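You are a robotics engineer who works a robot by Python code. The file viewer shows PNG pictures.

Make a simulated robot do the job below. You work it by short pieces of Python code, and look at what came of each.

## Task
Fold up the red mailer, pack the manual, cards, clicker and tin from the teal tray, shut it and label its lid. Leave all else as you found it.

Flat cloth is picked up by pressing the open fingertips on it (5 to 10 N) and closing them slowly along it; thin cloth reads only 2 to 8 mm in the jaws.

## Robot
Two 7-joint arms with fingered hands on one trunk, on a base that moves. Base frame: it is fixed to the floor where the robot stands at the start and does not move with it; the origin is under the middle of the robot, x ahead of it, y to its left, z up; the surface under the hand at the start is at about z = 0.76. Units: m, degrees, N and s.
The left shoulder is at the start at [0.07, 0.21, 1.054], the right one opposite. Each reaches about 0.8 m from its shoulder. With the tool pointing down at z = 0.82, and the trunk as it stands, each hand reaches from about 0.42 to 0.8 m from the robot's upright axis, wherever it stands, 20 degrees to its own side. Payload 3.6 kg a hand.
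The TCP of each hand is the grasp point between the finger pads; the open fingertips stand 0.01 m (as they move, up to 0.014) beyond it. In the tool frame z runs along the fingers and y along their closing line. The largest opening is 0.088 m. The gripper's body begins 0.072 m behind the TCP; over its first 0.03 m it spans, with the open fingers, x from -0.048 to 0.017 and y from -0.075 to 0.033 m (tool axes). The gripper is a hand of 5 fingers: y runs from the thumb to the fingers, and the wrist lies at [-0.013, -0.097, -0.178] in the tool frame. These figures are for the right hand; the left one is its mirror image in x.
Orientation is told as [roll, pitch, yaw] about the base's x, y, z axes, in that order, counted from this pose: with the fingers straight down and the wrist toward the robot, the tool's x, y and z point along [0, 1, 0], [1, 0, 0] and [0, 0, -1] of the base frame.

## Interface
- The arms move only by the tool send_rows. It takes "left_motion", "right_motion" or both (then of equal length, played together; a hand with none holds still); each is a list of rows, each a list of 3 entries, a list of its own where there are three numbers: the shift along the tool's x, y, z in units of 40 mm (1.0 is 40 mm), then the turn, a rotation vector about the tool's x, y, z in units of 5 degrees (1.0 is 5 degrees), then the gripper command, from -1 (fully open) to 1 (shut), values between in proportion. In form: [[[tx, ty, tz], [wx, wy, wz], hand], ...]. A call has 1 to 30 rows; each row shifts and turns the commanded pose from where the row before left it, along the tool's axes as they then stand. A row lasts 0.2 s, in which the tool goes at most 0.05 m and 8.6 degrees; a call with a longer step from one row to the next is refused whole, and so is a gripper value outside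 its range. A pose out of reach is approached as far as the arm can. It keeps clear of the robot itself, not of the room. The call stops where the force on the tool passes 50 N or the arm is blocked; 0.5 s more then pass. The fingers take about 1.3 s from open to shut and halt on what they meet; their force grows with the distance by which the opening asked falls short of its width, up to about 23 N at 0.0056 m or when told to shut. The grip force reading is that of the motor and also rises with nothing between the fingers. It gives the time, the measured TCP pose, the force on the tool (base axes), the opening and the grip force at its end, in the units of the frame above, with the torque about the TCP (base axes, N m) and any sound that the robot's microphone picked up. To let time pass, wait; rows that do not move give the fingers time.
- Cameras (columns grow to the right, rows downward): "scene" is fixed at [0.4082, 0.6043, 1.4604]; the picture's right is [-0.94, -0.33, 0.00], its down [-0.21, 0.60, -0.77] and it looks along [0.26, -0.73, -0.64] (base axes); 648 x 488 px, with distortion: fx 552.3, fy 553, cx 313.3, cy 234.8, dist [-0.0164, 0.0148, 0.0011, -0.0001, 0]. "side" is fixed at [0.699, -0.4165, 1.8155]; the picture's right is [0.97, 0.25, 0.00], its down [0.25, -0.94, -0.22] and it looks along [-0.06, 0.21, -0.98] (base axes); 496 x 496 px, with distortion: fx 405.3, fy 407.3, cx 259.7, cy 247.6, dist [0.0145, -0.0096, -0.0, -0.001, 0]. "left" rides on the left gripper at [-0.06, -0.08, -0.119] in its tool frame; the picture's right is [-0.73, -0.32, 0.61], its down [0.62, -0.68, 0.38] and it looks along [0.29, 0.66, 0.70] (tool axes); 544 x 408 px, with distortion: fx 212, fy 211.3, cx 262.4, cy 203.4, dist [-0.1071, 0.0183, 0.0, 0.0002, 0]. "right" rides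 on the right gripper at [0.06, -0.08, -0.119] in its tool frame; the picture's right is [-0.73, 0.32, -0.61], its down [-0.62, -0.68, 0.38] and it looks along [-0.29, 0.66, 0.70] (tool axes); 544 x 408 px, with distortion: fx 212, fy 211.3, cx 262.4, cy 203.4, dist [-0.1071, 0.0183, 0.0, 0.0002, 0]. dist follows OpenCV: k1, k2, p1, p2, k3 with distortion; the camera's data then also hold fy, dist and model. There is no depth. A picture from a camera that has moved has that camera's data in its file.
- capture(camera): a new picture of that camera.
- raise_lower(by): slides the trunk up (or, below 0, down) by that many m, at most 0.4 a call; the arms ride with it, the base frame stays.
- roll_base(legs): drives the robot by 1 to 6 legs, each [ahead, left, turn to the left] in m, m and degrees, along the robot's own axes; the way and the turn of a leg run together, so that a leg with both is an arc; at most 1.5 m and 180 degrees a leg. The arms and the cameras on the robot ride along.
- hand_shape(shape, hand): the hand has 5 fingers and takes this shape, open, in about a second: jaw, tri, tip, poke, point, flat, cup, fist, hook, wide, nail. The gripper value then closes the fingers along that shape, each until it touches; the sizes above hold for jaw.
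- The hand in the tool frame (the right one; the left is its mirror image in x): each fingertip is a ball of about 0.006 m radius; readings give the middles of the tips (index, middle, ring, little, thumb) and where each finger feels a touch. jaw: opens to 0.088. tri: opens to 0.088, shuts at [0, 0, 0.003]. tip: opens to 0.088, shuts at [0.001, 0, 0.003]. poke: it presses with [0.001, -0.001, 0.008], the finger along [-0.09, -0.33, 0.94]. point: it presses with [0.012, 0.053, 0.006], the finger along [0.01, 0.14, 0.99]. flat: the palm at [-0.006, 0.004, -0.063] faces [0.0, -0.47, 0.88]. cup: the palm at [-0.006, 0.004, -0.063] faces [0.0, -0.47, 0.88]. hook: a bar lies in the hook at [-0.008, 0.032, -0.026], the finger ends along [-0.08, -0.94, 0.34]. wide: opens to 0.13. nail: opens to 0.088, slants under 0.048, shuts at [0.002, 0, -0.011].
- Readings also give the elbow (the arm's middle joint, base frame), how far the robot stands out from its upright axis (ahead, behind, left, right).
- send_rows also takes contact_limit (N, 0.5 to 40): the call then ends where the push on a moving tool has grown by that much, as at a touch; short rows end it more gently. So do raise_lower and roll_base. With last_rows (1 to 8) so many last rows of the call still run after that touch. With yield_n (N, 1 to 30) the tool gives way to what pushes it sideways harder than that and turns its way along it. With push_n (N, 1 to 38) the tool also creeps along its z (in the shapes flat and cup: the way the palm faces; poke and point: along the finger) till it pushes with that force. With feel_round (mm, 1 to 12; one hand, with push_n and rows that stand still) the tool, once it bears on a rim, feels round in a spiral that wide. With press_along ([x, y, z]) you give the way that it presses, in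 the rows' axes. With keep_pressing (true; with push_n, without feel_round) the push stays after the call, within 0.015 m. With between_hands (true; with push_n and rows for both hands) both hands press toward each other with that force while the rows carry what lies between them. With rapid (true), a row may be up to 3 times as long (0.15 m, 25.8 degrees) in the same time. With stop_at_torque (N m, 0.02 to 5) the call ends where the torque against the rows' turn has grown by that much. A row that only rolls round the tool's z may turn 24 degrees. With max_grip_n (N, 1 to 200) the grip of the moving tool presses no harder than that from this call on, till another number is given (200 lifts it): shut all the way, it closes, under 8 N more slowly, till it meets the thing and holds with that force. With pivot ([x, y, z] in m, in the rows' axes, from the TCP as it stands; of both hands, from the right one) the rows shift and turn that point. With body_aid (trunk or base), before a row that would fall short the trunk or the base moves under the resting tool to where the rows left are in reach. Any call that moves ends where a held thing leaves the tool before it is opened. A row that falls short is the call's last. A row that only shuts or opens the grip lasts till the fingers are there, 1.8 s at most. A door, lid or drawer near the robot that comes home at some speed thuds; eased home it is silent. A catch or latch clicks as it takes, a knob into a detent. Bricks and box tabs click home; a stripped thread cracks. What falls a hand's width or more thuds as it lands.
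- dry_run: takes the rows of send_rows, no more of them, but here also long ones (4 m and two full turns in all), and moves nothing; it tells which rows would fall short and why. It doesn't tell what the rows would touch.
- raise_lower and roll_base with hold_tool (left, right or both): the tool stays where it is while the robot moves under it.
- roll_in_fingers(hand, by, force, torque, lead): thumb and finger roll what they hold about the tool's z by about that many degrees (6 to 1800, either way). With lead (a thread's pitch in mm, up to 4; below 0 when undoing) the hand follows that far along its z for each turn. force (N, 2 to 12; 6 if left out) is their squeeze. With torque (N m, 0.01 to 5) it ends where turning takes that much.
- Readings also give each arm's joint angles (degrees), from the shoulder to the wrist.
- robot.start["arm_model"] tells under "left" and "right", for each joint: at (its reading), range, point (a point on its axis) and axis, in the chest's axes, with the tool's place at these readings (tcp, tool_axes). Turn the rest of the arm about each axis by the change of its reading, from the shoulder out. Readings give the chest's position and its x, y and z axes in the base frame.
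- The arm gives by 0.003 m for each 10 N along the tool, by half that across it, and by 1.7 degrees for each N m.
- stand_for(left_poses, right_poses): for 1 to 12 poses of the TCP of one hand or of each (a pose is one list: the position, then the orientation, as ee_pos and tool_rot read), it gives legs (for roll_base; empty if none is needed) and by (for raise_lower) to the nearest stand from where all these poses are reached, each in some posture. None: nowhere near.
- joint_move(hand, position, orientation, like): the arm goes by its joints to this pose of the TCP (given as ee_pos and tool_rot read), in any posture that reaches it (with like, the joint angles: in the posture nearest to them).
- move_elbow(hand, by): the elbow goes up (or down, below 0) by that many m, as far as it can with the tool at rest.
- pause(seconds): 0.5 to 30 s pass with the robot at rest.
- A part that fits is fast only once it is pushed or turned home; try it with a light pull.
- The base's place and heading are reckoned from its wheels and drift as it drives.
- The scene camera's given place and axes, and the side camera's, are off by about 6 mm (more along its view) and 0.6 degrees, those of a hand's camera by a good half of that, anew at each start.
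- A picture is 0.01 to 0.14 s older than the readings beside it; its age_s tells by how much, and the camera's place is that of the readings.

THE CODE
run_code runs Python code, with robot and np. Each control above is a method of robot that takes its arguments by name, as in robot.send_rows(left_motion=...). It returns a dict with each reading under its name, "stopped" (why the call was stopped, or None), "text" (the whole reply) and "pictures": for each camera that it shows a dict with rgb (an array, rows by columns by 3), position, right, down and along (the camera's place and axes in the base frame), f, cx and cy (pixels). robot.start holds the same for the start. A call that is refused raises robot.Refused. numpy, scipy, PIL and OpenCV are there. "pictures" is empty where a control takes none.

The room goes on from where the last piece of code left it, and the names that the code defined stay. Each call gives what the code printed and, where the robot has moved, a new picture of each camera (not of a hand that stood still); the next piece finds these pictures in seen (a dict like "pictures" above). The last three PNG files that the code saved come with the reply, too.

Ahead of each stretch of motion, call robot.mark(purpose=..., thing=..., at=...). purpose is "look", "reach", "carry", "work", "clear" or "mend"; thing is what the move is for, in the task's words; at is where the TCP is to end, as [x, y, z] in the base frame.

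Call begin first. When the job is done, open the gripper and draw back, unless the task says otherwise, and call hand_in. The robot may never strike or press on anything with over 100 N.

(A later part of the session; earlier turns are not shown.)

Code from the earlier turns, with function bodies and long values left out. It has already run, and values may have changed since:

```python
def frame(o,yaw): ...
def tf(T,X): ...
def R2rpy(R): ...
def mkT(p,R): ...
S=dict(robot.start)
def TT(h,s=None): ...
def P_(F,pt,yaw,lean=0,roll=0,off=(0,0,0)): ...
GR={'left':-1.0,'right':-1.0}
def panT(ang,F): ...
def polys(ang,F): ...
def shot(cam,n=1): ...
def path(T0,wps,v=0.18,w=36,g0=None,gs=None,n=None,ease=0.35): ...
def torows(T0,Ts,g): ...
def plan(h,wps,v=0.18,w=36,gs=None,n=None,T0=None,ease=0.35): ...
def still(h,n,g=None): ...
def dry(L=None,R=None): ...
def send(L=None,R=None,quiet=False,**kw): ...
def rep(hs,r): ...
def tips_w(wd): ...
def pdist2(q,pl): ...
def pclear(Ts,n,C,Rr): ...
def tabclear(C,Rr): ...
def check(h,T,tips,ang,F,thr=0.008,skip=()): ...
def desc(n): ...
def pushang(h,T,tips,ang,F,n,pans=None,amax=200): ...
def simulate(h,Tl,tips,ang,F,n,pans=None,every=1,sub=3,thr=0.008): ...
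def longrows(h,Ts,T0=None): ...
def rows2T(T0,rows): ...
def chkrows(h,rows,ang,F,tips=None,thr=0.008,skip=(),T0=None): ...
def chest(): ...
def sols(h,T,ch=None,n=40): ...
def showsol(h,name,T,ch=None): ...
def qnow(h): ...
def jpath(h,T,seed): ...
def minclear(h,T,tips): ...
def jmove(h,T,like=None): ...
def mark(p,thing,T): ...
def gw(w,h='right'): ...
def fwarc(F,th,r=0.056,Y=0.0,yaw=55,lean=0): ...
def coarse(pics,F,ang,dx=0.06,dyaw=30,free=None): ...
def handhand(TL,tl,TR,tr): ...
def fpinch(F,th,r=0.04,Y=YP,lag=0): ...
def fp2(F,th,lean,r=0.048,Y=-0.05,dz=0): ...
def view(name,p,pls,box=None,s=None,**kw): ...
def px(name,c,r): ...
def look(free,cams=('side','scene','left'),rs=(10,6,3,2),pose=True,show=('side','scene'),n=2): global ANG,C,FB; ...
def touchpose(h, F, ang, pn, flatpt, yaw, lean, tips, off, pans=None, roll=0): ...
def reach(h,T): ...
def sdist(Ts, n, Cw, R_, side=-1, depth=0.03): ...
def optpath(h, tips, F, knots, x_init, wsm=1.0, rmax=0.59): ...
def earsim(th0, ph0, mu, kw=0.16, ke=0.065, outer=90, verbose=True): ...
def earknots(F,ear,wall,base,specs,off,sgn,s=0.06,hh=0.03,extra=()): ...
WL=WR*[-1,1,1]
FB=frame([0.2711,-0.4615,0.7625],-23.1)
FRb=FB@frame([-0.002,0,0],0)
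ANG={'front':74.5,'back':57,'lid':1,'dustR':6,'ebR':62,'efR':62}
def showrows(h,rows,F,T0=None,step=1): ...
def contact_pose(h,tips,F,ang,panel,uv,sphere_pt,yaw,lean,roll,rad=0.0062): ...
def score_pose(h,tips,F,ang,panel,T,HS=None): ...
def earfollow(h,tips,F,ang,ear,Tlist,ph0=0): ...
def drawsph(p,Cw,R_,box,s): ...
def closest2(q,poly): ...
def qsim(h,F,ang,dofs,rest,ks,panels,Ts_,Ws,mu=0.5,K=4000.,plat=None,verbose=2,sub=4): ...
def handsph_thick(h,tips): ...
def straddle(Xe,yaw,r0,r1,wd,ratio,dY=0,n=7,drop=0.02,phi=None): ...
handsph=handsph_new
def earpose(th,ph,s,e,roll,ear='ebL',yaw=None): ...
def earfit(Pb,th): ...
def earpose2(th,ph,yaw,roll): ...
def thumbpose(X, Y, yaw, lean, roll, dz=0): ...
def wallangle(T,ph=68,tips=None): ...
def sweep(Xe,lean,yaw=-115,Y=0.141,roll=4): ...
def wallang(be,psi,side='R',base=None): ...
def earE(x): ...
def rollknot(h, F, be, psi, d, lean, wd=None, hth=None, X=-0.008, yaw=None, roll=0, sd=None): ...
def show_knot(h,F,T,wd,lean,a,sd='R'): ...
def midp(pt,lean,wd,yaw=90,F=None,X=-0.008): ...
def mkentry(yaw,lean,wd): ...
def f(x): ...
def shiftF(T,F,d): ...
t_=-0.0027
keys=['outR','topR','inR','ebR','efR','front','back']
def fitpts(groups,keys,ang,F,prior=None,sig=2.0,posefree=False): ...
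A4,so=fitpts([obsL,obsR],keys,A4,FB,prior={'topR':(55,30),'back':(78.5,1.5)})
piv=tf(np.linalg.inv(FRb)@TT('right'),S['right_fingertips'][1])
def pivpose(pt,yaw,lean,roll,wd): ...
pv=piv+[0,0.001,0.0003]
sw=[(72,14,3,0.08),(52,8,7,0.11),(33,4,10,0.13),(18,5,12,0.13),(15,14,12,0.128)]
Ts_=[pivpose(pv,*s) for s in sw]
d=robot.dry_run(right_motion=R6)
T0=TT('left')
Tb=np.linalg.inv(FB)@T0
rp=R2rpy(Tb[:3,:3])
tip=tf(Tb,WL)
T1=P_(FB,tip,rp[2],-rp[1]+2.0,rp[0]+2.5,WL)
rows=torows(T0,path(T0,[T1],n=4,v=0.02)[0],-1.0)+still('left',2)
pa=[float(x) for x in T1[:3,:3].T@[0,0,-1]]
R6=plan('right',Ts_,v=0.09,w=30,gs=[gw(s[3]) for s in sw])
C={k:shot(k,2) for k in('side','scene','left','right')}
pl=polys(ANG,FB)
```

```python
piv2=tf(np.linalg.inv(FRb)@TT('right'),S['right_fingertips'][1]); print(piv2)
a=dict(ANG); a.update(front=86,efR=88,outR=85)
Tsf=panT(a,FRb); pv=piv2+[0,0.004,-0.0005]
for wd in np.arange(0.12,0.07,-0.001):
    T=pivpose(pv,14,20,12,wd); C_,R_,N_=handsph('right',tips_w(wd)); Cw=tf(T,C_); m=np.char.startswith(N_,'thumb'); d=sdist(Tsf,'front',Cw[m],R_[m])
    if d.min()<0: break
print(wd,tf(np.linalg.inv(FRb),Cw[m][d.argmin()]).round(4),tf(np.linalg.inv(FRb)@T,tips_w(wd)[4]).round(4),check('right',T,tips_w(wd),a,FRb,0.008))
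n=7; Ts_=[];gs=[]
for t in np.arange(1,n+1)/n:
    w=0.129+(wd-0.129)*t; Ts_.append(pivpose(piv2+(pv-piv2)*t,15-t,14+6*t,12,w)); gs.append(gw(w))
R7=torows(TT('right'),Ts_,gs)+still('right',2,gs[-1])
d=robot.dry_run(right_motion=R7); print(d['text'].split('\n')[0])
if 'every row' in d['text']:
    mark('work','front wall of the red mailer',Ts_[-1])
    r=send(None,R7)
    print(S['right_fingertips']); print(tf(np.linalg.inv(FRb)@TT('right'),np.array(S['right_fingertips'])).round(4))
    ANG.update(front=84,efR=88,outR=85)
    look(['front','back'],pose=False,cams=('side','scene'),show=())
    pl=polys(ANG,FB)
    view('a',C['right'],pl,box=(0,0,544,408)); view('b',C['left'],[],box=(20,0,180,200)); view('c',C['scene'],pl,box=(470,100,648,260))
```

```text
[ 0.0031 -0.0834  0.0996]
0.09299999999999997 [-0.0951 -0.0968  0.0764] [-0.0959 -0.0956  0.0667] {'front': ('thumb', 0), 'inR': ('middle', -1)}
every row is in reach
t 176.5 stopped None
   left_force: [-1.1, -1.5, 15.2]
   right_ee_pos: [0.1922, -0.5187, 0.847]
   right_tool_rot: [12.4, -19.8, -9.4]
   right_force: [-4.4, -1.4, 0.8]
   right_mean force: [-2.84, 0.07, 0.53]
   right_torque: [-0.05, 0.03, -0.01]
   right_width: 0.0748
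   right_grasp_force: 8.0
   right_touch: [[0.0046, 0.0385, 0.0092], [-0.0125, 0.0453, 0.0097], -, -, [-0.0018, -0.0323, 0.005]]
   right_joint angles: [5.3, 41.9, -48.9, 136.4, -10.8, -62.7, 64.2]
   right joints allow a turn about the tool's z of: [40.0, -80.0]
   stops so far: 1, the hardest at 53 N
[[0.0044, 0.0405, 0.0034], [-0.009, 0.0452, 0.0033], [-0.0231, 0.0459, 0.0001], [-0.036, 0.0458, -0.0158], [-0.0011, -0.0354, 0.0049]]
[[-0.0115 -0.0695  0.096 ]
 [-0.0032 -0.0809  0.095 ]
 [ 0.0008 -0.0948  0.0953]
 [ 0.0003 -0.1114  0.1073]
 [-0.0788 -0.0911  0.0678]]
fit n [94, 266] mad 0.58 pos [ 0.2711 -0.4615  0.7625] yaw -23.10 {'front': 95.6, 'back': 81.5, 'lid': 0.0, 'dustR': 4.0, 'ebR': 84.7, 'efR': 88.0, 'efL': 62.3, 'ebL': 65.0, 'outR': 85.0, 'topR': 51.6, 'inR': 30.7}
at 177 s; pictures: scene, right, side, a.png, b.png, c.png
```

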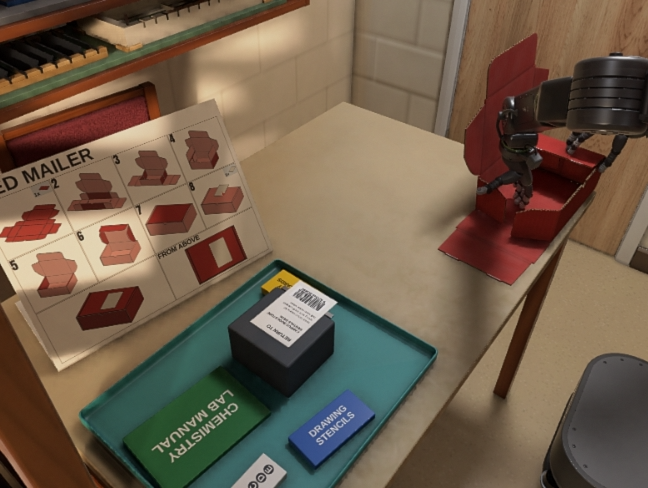

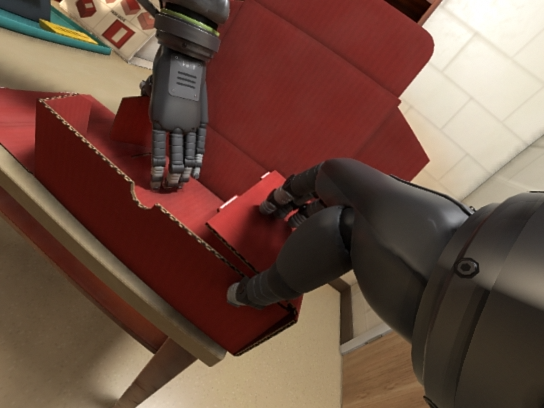

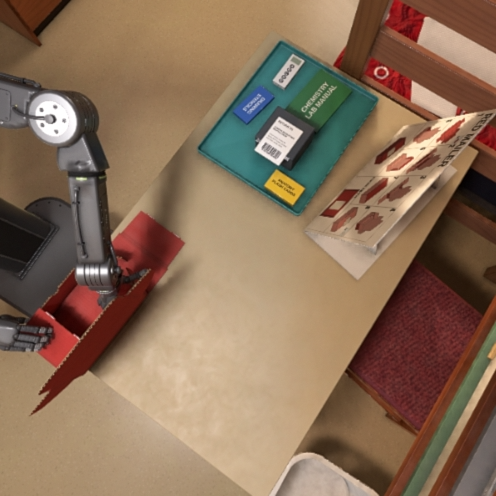

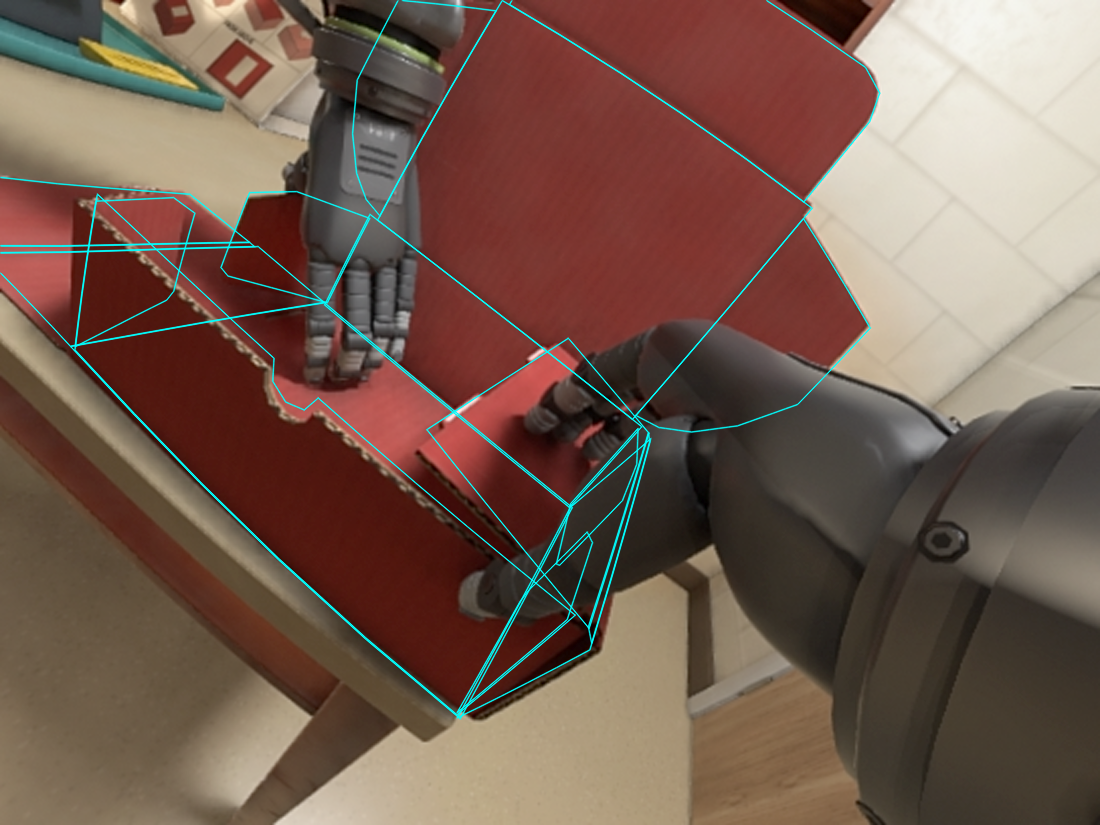

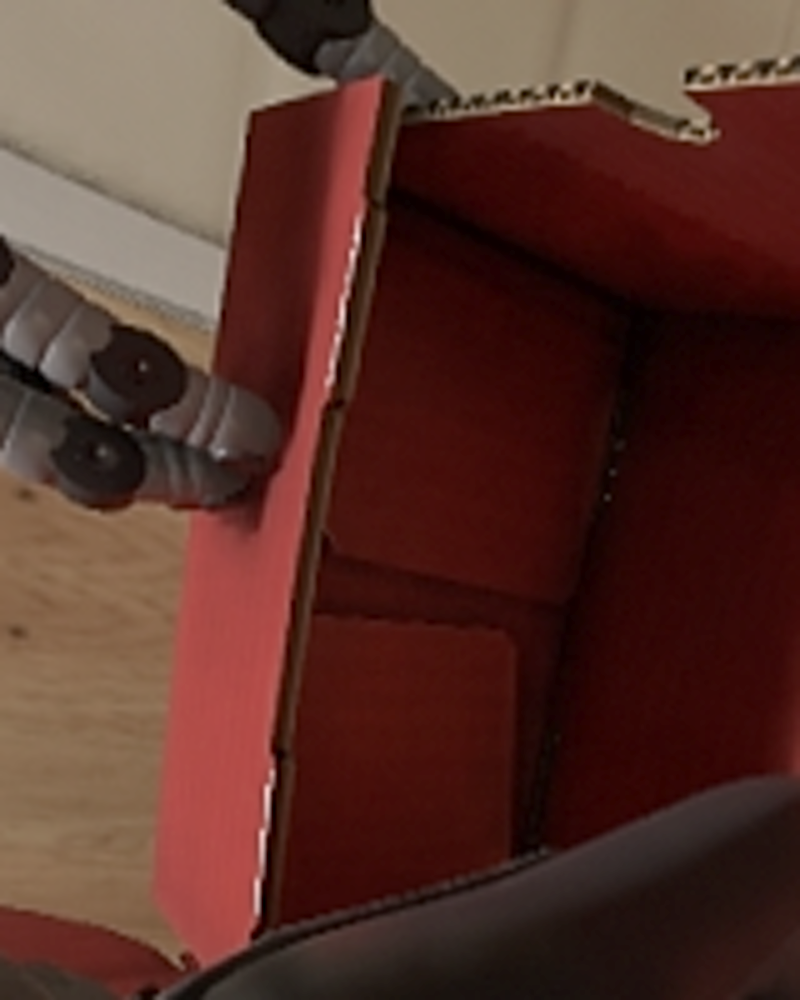

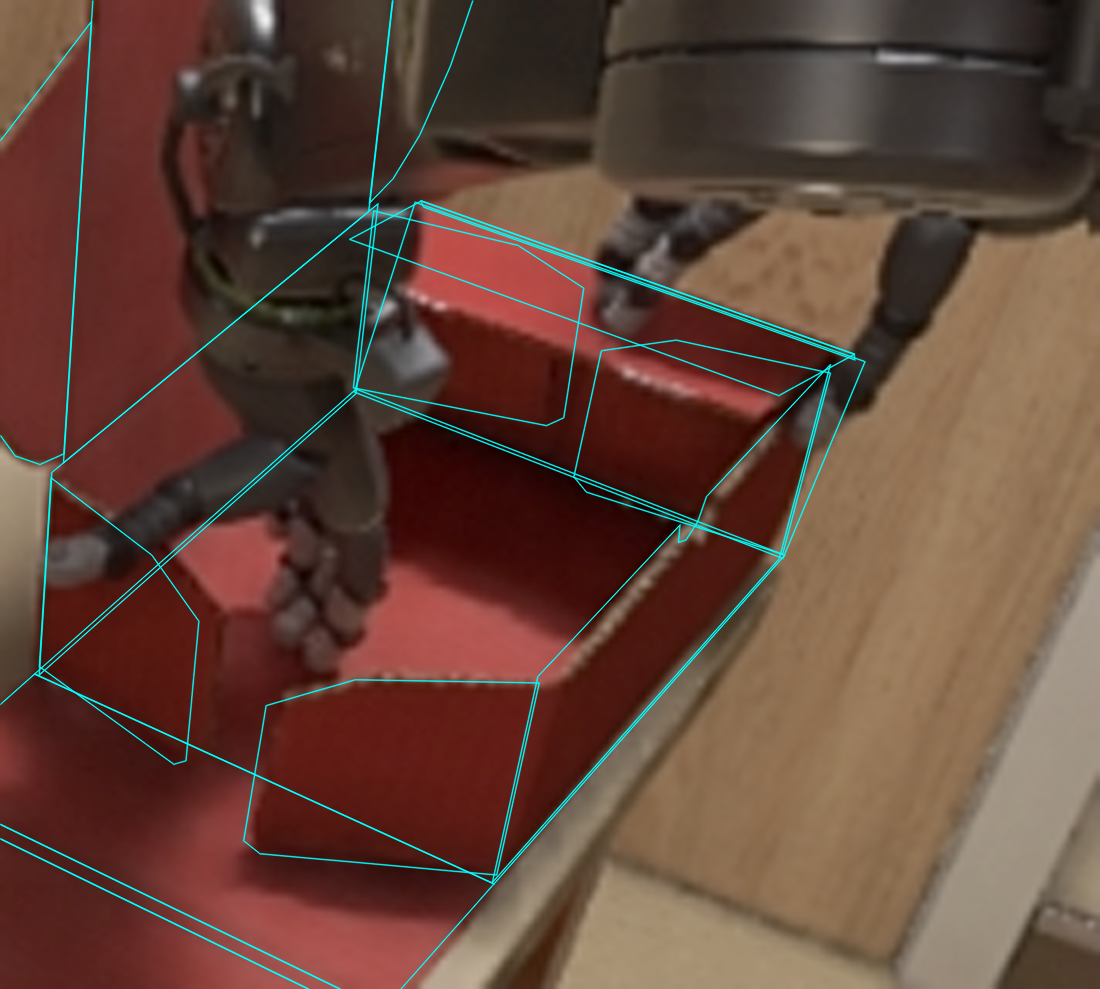

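```python
C={k:shot(k,3) for k in('side','scene','left','right')}
view('a',C['right'],[],box=(180,150,340,370)); view('b',C['left'],[],box=(20,0,180,200)); view('c',C['right'],[],box=(10,80,170,230))
```

```text
at 177 s; pictures: a.png, b.png, c.png
```

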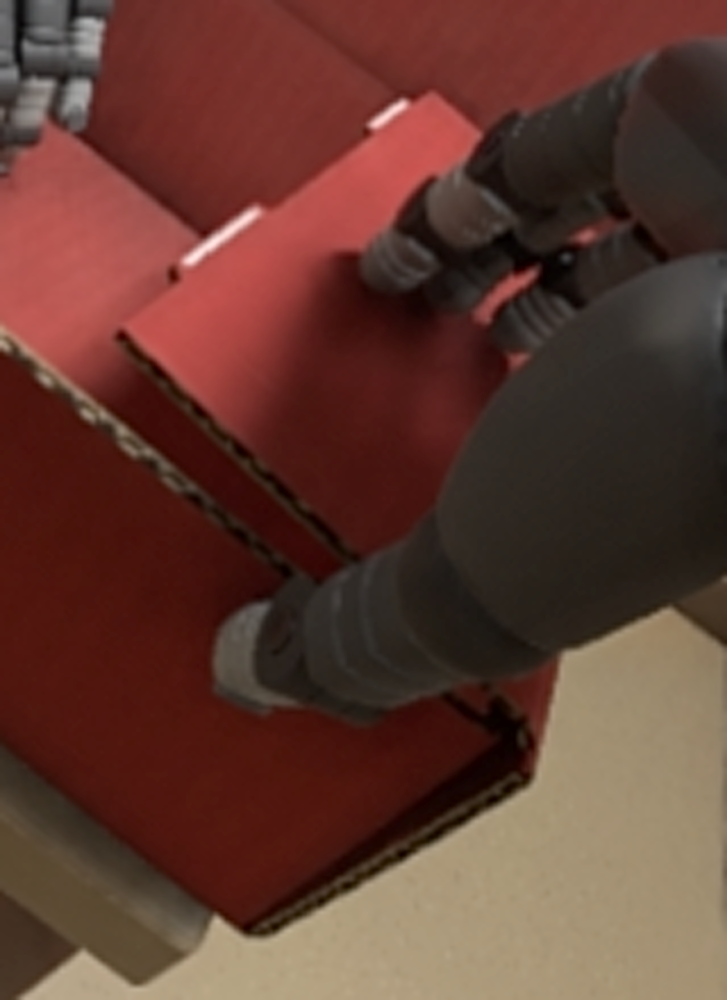

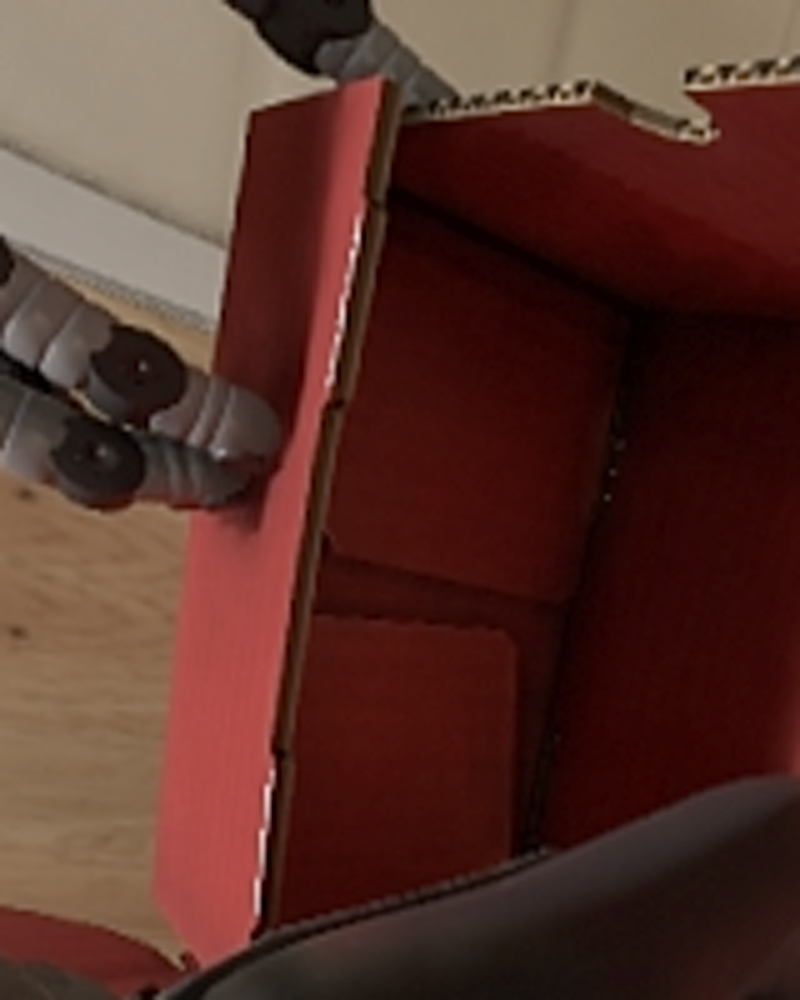

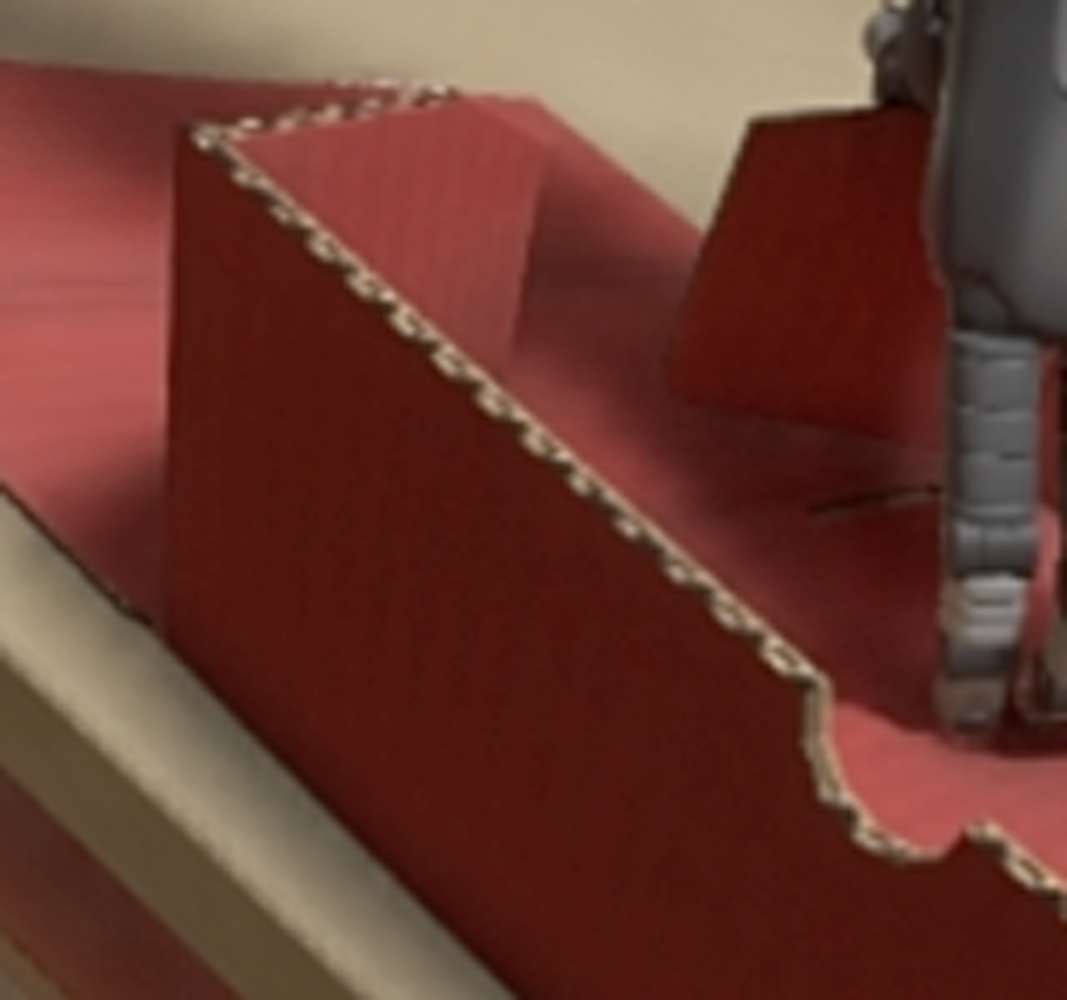

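```python
obsL=[('inR',[0.0785,-0.208,t_],px('b',156,895)),('inR',[-0.0785,-0.208,t_],px('b',251,114)),('inR',[-0.0752,-0.2843,t_],px('b',385,76)),
      ('ebR',[0.089,-0.1976,0],px('b',504,631)),('ebR',[0.0845,-0.192,0],px('b',515,645)),('efR',[-0.089,-0.1976,0],px('b',558,602)),('efR',[-0.0845,-0.192,0],px('b',573,592)),('back',[0.1601,-0.1205,0],px('b',188,955)),('base',[-0.0818,-0.1222,0],px('b',632,312)),('front',[-0.1601,-0.011,0],px('b',592,100)),('front',[-0.1601,0.011,0],px('b',690,88))]
obsR=[('front',[-0.1601,-0.1205,t_],px('a',492,735)),('outR',[-0.0818,-0.2015,t_],px('a',531,777)),('outR',[-0.0818,-0.1222,t_],px('a',258,937)),('inR',[-0.0752,-0.2843,t_],px('a',122,328)),('inR',[0.0752,-0.2843,t_],px('a',432,90)),
      ('front',[-0.1601,0.1205,t_],px('c',180,135)),('front',[-0.0818,0.1205,t_],px('c',162,632)),('front',[-0.1601,0.011,t_],px('c',805,690)),('front',[-0.1601,-0.011,t_],px('c',968,840))]
a=dict(ANG); a['front']=92
A4,so=fitpts([obsL,obsR],keys,a,FB,prior={'topR':(55,20),'back':(81.5,1.5)},posefree=True,sig=1.5); print(so.fun.round(1))
Fn=FB@frame([so.x[-3]*0.001,so.x[-2]*0.001,0],so.x[-1])
pl=polys(A4,Fn); view('a',C['side'],pl); view('b',C['scene'],pl,box=(430,100,648,300))
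print(tf(np.linalg.inv(Fn)@TT('right'),np.array(S['right_fingertips'])).round(4))
```

```text
{'outR': 86.9, 'topR': 63.0, 'inR': 25.0, 'ebR': 86.9, 'efR': 87.5, 'front': 91.9, 'back': 82.3} offs [ 1.5 -0.5 -1.1 -1.5  0.5 -1.3  3.1 -3.   1.6] rms 0.95
[ 0.1  0.8 -0.5 -0.2 -0.   0.7 -0.8 -0.1  0.3  1.9 -0.1 -0.3  1.  -1.9 -0.  -0.1  1.4 -1.9  0.4 -0.3 -0.8  0.2  1.  -0.3 -0.7 -0.1  0.8  1.3 -0.6 -1.7 -0.4
  0.2 -1.2 -0.6  0.8 -0.1 -1.3 -0.   3.   0.9  0.9 -0.1 -1.2 -1.   0.3 -0.9  0.4  0.5]
[[-0.0184 -0.066   0.096 ]
 [-0.0104 -0.0777  0.095 ]
 [-0.0068 -0.0917  0.0953]
 [-0.0077 -0.1083  0.1073]
 [-0.0863 -0.0858  0.0678]]
at 177 s; pictures: a.png, b.png
```

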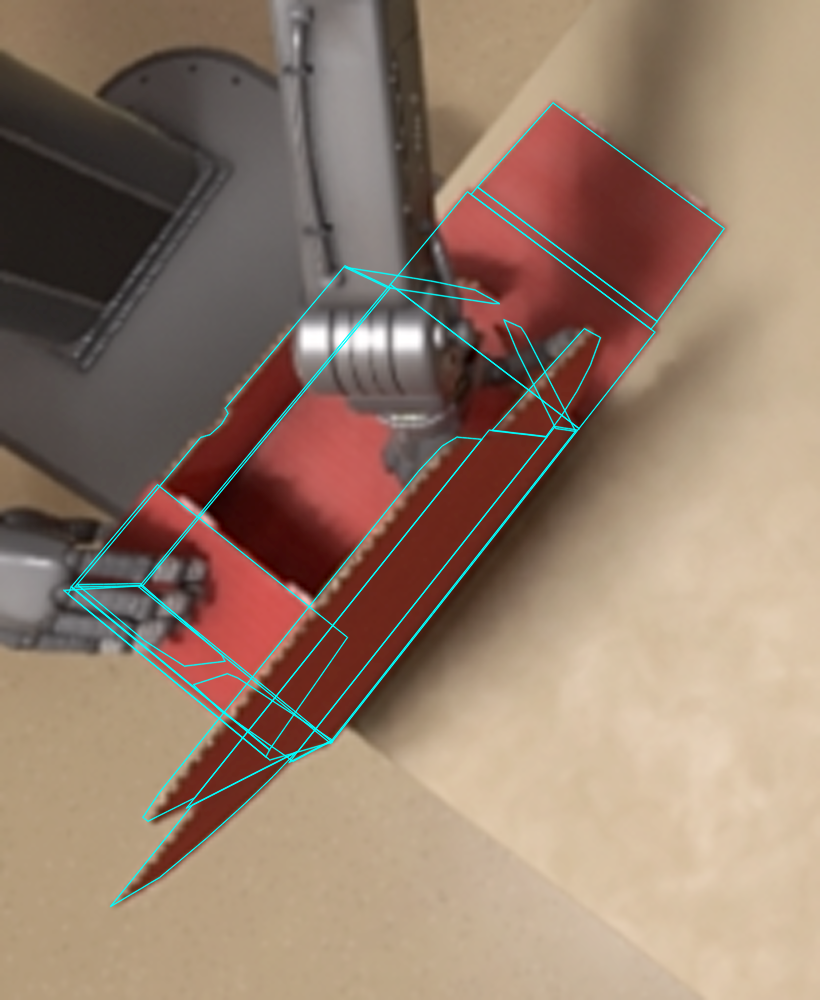

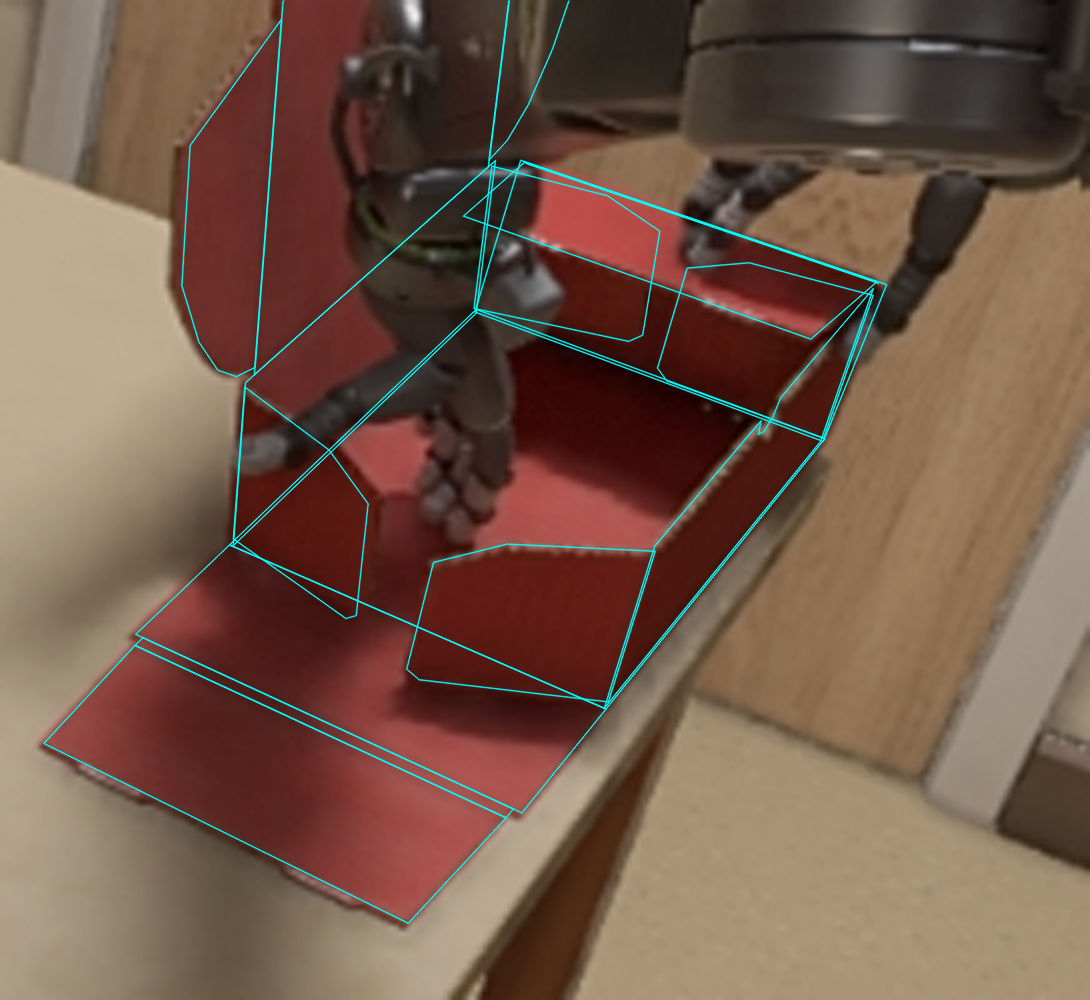

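```python
FB=Fn@mkT([0.0005,0.001,0],np.eye(3)); FRb=FB@mkT([-0.002,0,0],np.eye(3)); ANG.update({k:A4[k] for k in keys})
T0=TT('right'); w2=shiftF(T0,FRb,[-0.003,0,0])
R5=torows(T0,path(T0,[w2],n=3)[0],GR['right'])+still('right',2)
mark('work','front wall of the red mailer',w2)
r=send(None,R5,max_grip_n=1.5)
print(S['right_fingertips']); print(tf(np.linalg.inv(FRb)@TT('right'),np.array(S['right_fingertips'])).round(4))
C={k:shot(k,3) for k in('side','scene','left','right')}
view('a',C['right'],[],box=(180,150,340,370)); view('b',C['left'],[],box=(20,0,180,200))
```

```text
t 178.1 stopped stopped in row 5 (right hand): the held thing left the tool; the commanded pose is now the measured one
   left_force: [1.7, -1.0, 17.2]
   right_ee_pos: [0.1905, -0.5176, 0.8467]
   right_tool_rot: [12.3, -19.8, -9.4]
   right_force: [0.1, 0.1, 0.8]
   right_mean force: [-1.15, 0.88, 1.68]
   right_torque: [-0.05, -0.04, -0.01]
   right_width: 0.0929
   right_grasp_force: 0.1
   right_touch: [-, [-0.0114, 0.054, 0.0084], -, -, -]
   right_joint angles: [4.8, 41.9, -49.0, 136.8, -11.6, -62.8, 64.4]
   right joints allow a turn about the tool's z of: [50.0, -80.0]
   stops so far: 1, the hardest at 53 N
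   stopped in row 5 (right hand): the held thing left the tool; the commanded pose is now the measured one
[[0.0051, 0.0526, 0.0013], [-0.009, 0.053, 0.002], [-0.0224, 0.0535, -0.0004], [-0.0364, 0.0513, -0.0177], [0.0006, -0.0526, 0.0001]]
[[-0.0086 -0.0642  0.1018]
 [-0.0041 -0.0772  0.0985]
 [-0.0006 -0.0903  0.0982]
 [-0.0036 -0.1087  0.1106]
 [-0.1044 -0.0895  0.0664]]
at 178 s; pictures: scene, right, side, a.png, b.png
```

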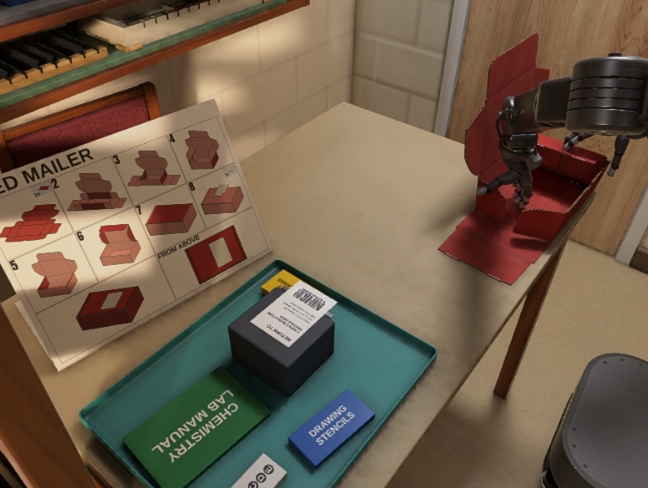

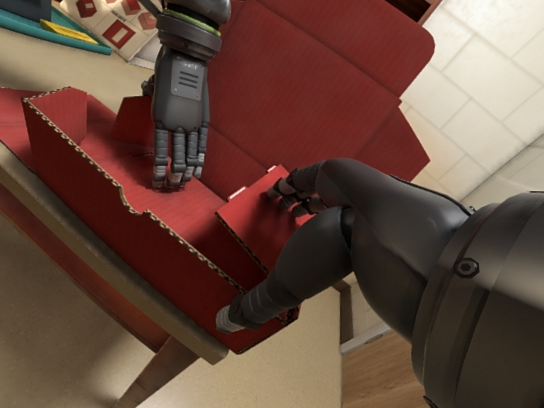

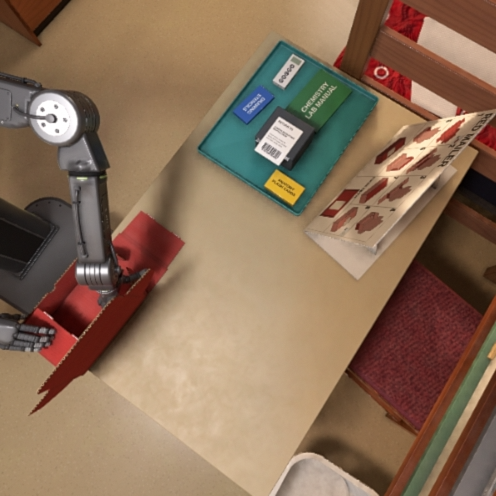

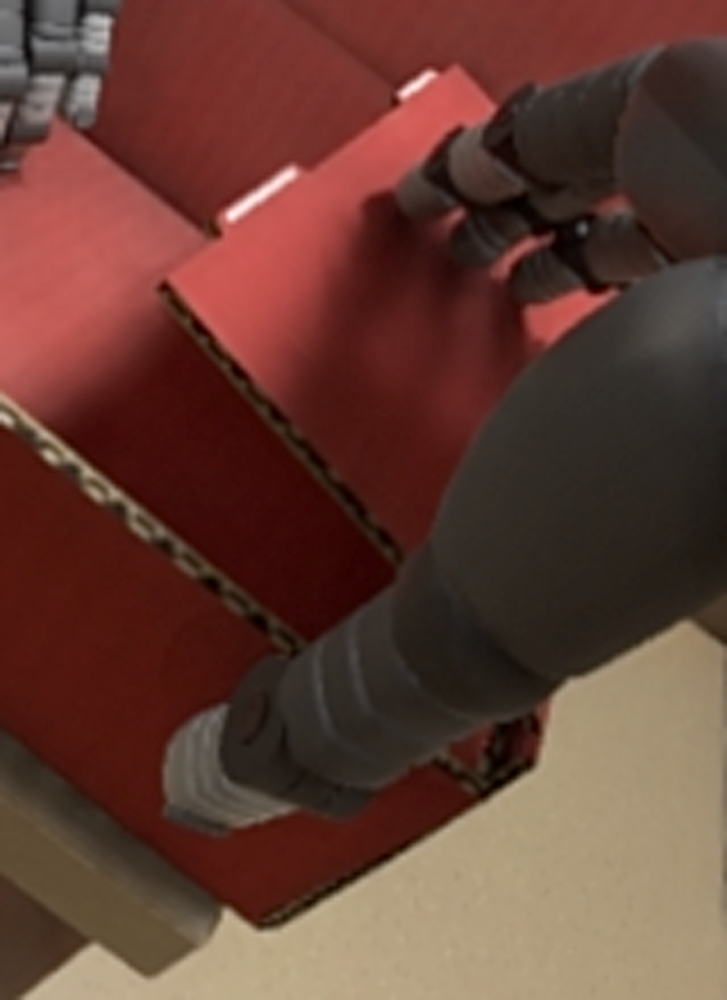

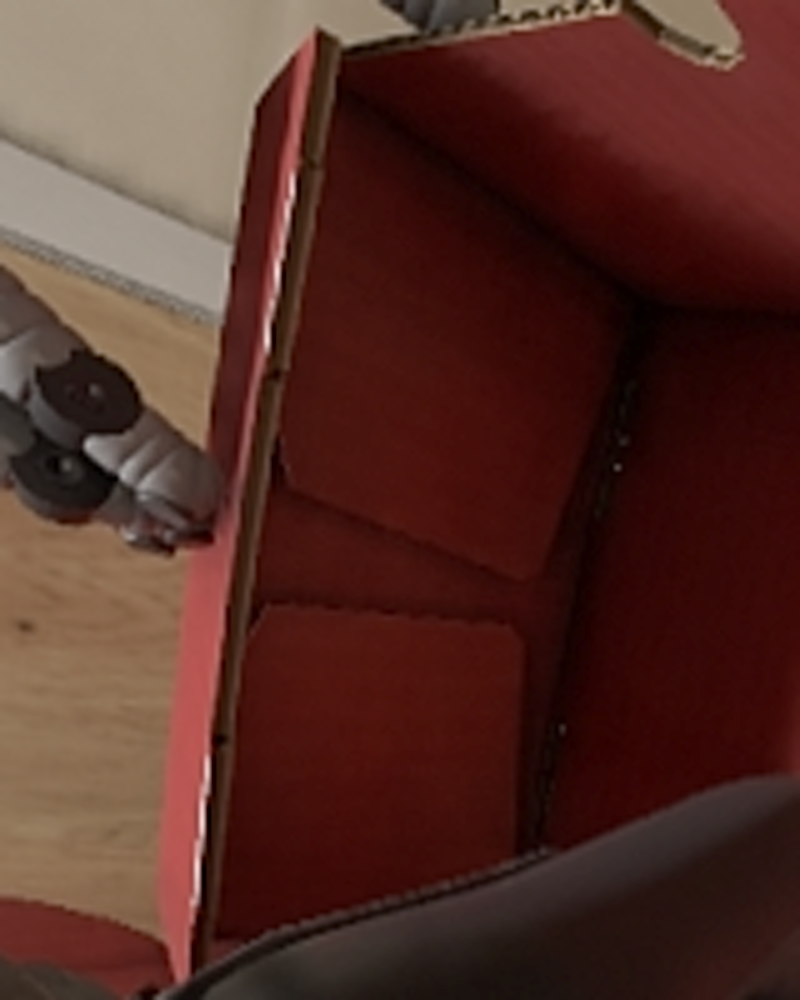

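```python
obsL=[('inR',[0.0785,-0.208,t_],px('b',159,895)),('inR',[-0.0785,-0.208,t_],px('b',254,104)),('inR',[-0.0752,-0.2843,t_],px('b',319,28)),
      ('ebR',[0.089,-0.1976,0],px('b',512,622)),('ebR',[0.0845,-0.192,0],px('b',523,637)),('efR',[-0.089,-0.1976,0],px('b',529,581)),('efR',[-0.0845,-0.192,0],px('b',546,572)),('efR',[-0.1414,-0.1976,0],px('b',287,490)),('ebR',[0.1414,-0.1976,0],px('b',265,605)),('base',[-0.0818,-0.1222,0],px('b',640,300)),('front',[-0.1601,-0.011,0],px('b',618,12))]
obsR=[('front',[-0.1601,-0.1205,t_],px('a',482,800)),('outR',[-0.0818,-0.2015,t_],px('a',536,762)),('outR',[-0.0818,-0.1222,t_],px('a',270,930)),('inR',[-0.0752,-0.2843,t_],px('a',162,282)),('inR',[0.0752,-0.2843,t_],px('a',455,64))]
a=dict(ANG); a['front']=83
A4,so=fitpts([obsL,obsR],keys,a,FB,prior={'topR':(55,20),'back':(81.5,1.5)},sig=1.5)
ANG.update({k:A4[k] for k in keys})
def onwall(xy,fi,yaw,lean,roll,wd,be,psi,a1=0.65,pen=0.0):
    a=dict(ANG); a.update(outR=be,topR=psi*a1,inR=psi*(1-a1)); Ts=panT(a,FRb); tp=tips_w(wd)
    T=P_(FRb,[xy[0],xy[1],0.1],yaw,lean,roll,tp[fi]); q=tf(np.linalg.inv(Ts['inR']),tf(T,tp[:4])); gap=(-q[:,2]-0.0027-0.0062); n=-Ts['inR'][:3,2]
    T=mkT(T[:3,3]-[0,0,(gap.min()+pen)/n[2]],T[:3,:3]); return T,a,gap.argmin(),-q[gap.argmin(),1]-0.208
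now=tf(np.linalg.inv(FRb)@TT('right'),np.array(S['right_fingertips'])); print(now.round(4), tf(np.linalg.inv(panT(ANG,FRb)['inR']),tf(TT('right'),np.array(S['right_fingertips']))).round(4))
sp=[((-0.0006,-0.0890),15,12,12,0.094,87,93),((-0.0006,-0.0875),18,2,10,0.100,87,101),((-0.0006,-0.087),32,-4,8,0.102,87,103),((-0.0006,-0.087),52,2,5,0.09,87,103),((-0.0006,-0.087),72,14,2,0.066,87,103),((-0.0006,-0.087),88,24,0,0.046,87,103)]
Ts_=[]
for xy,yaw,lean,roll,wd,be,psi in sp:
    T,a,fi,d=onwall(xy,2,yaw,lean,roll,wd,be,psi); Ts_.append(T)
    print(yaw,fi,round(d,3),'ring',tf(np.linalg.inv(FRb)@T,tips_w(wd)[2]).round(3),'th',tf(np.linalg.inv(FRb)@T,tips_w(wd)[4]).round(3),check('right',T,tips_w(wd),a,FRb,0.008))
GR['right']=gw(0.093)
R8=plan('right',Ts_,v=0.06,w=30,gs=[gw(s[4]) for s in sp]); print(len(R8))
for i,(T,r) in enumerate(zip(rows2T(TT('right'),R8),R8)):
    wd=(1-r[2])*0.065; print(i,tf(np.linalg.inv(FRb)@T,tips_w(wd)[2]).round(4),check('right',T,tips_w(wd),a,FRb,0.006,skip=('inR',)))
d=robot.dry_run(right_motion=R8); print(d['text'].split('\n')[0])
```

```text
{'outR': 88.4, 'topR': 59.3, 'inR': 20.9, 'ebR': 87.2, 'efR': 88.3, 'front': 83.8, 'back': 82.7} offs [ 1.  -1.3 -0.4 -1.3 -1.3 -2.2] rms 0.82
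[[-0.0086 -0.0642  0.1018]
 [-0.0041 -0.0772  0.0985]
 [-0.0006 -0.0903  0.0982]
 [-0.0036 -0.1087  0.1106]
 [-0.1044 -0.0895  0.0664]] [[-0.0086 -0.2657 -0.0098]
 [-0.0041 -0.2523 -0.0091]
 [-0.0006 -0.2394 -0.0115]
 [-0.0036 -0.2238 -0.0272]
 [-0.1044 -0.2338  0.0199]]
15 2 0.032 ring [-0.001 -0.089  0.09 ] th [-0.107 -0.094  0.071] {'front': ('thumb', 8), 'inR': ('ring', 1)}
18 2 0.03 ring [-0.001 -0.087  0.085] th [-0.114 -0.101  0.084] {'inR': ('ring', 1)}
32 2 0.03 ring [-0.001 -0.087  0.083] th [-0.109 -0.128  0.094] {'inR': ('ring', 1)}
52 1 0.039 ring [-0.001 -0.087  0.083] th [-0.081 -0.153  0.081] {'inR': ('middle', 1)}
72 1 0.035 ring [-0.001 -0.087  0.085] th [-0.046 -0.152  0.065] {'inR': ('middle', 1)}
88 1 0.032 ring [-0.001 -0.087  0.086] th [-0.025 -0.139  0.06 ] {'outR': ('thumb', 6), 'inR': ('middle', 1)}
18
0 [-0.0014 -0.0908  0.0966] {}
1 [-0.0007 -0.0894  0.091 ] {}
2 [-0.0003 -0.0882  0.0874] {}
3 [-0.0006 -0.0875  0.0846] {}
4 [-0.0013 -0.0859  0.0843] {}
5 [-0.0011 -0.0869  0.084 ] {}
6 [-0.0007 -0.087   0.0835] {}
7 [-0.0006 -0.0873  0.0839] {}
8 [-0.0003 -0.0877  0.0838] {}
9 [-0.0005 -0.0872  0.0834] {}
10 [-0.0012 -0.0872  0.0837] {}
11 [-0.001  -0.0875  0.0841] {}
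12 [-0.0006 -0.0875  0.0843] {}
13 [-0.0006 -0.087   0.0847] {}
14 [-0.0009 -0.0867  0.0851] {}
15 [-0.0009 -0.0867  0.0853] {}
16 [-0.0007 -0.0869  0.0855] {}
17 [-0.0006 -0.087   0.0856] {}
every row is in reach
at 178 s; pictures: scene, side
```

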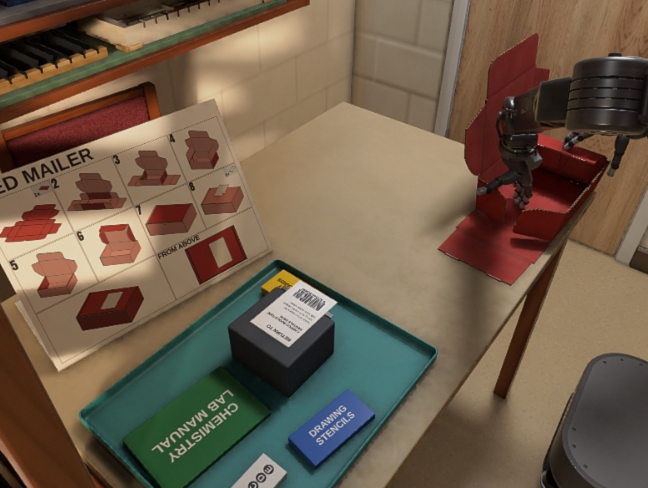

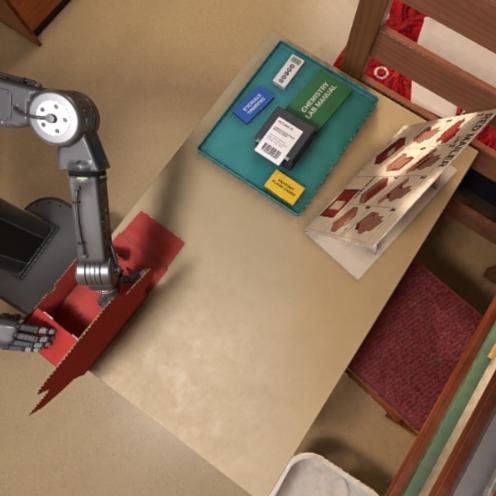

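```python
Ts2=[shiftF(T,FRb,[0,-0.0015,0]) for T in Ts_]
R8=plan('right',Ts2,v=0.06,w=30,gs=[gw(s[4]) for s in sp])
mark('work','right inner wall of the red mailer',Ts2[-1])
r=send(None,R8,contact_limit=9)
print(S['right_fingertips']); print(tf(np.linalg.inv(FRb)@TT('right'),np.array(S['right_fingertips'])).round(4))
C={k:shot(k,3) for k in('side','scene','left','right')}
ANG.update(outR=87,topR=67,inR=36); pl=polys(ANG,FB)
view('a',C['right'],[],box=(80,110,260,310)); view('b',C['left'],[],box=(20,0,180,200)); view('c',C['scene'],pl,box=(470,100,648,260))
```

```text
t 183.2 stopped None
   left_force: [4.2, -0.4, 17.6]
   right_ee_pos: [0.208, -0.5605, 0.836]
   right_tool_rot: [0.2, -23.9, 66.3]
   right_force: [0.2, -1.1, 1.1]
   right_torque: [0.08, -0.05, -0.02]
   right_width: 0.0995
   right_grasp_force: 1.8
   right_touch: [-, -, [-0.0226, 0.0489, 0.0042], -, -]
   right_joint angles: [28.6, 54.5, -50.9, 105.4, 110.5, -45.5, -68.1]
   right joints allow a turn about the tool's z of: [20.0, -150.0]
   stops so far: 1, the hardest at 53 N
[[0.0053, 0.0535, 0.0001], [-0.0089, 0.0562, 0.0], [-0.0225, 0.0502, -0.0003], [-0.0368, 0.0484, -0.0176], [0.0003, -0.0542, -0.0013]]
[[-0.0273 -0.0641  0.0951]
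 [-0.013  -0.0622  0.0962]
 [ 0.0003 -0.0683  0.094 ]
 [ 0.0144 -0.0775  0.1091]
 [-0.0261 -0.1632  0.0527]]
at 186 s; pictures: scene, right, side, a.png, b.png, c.png
```

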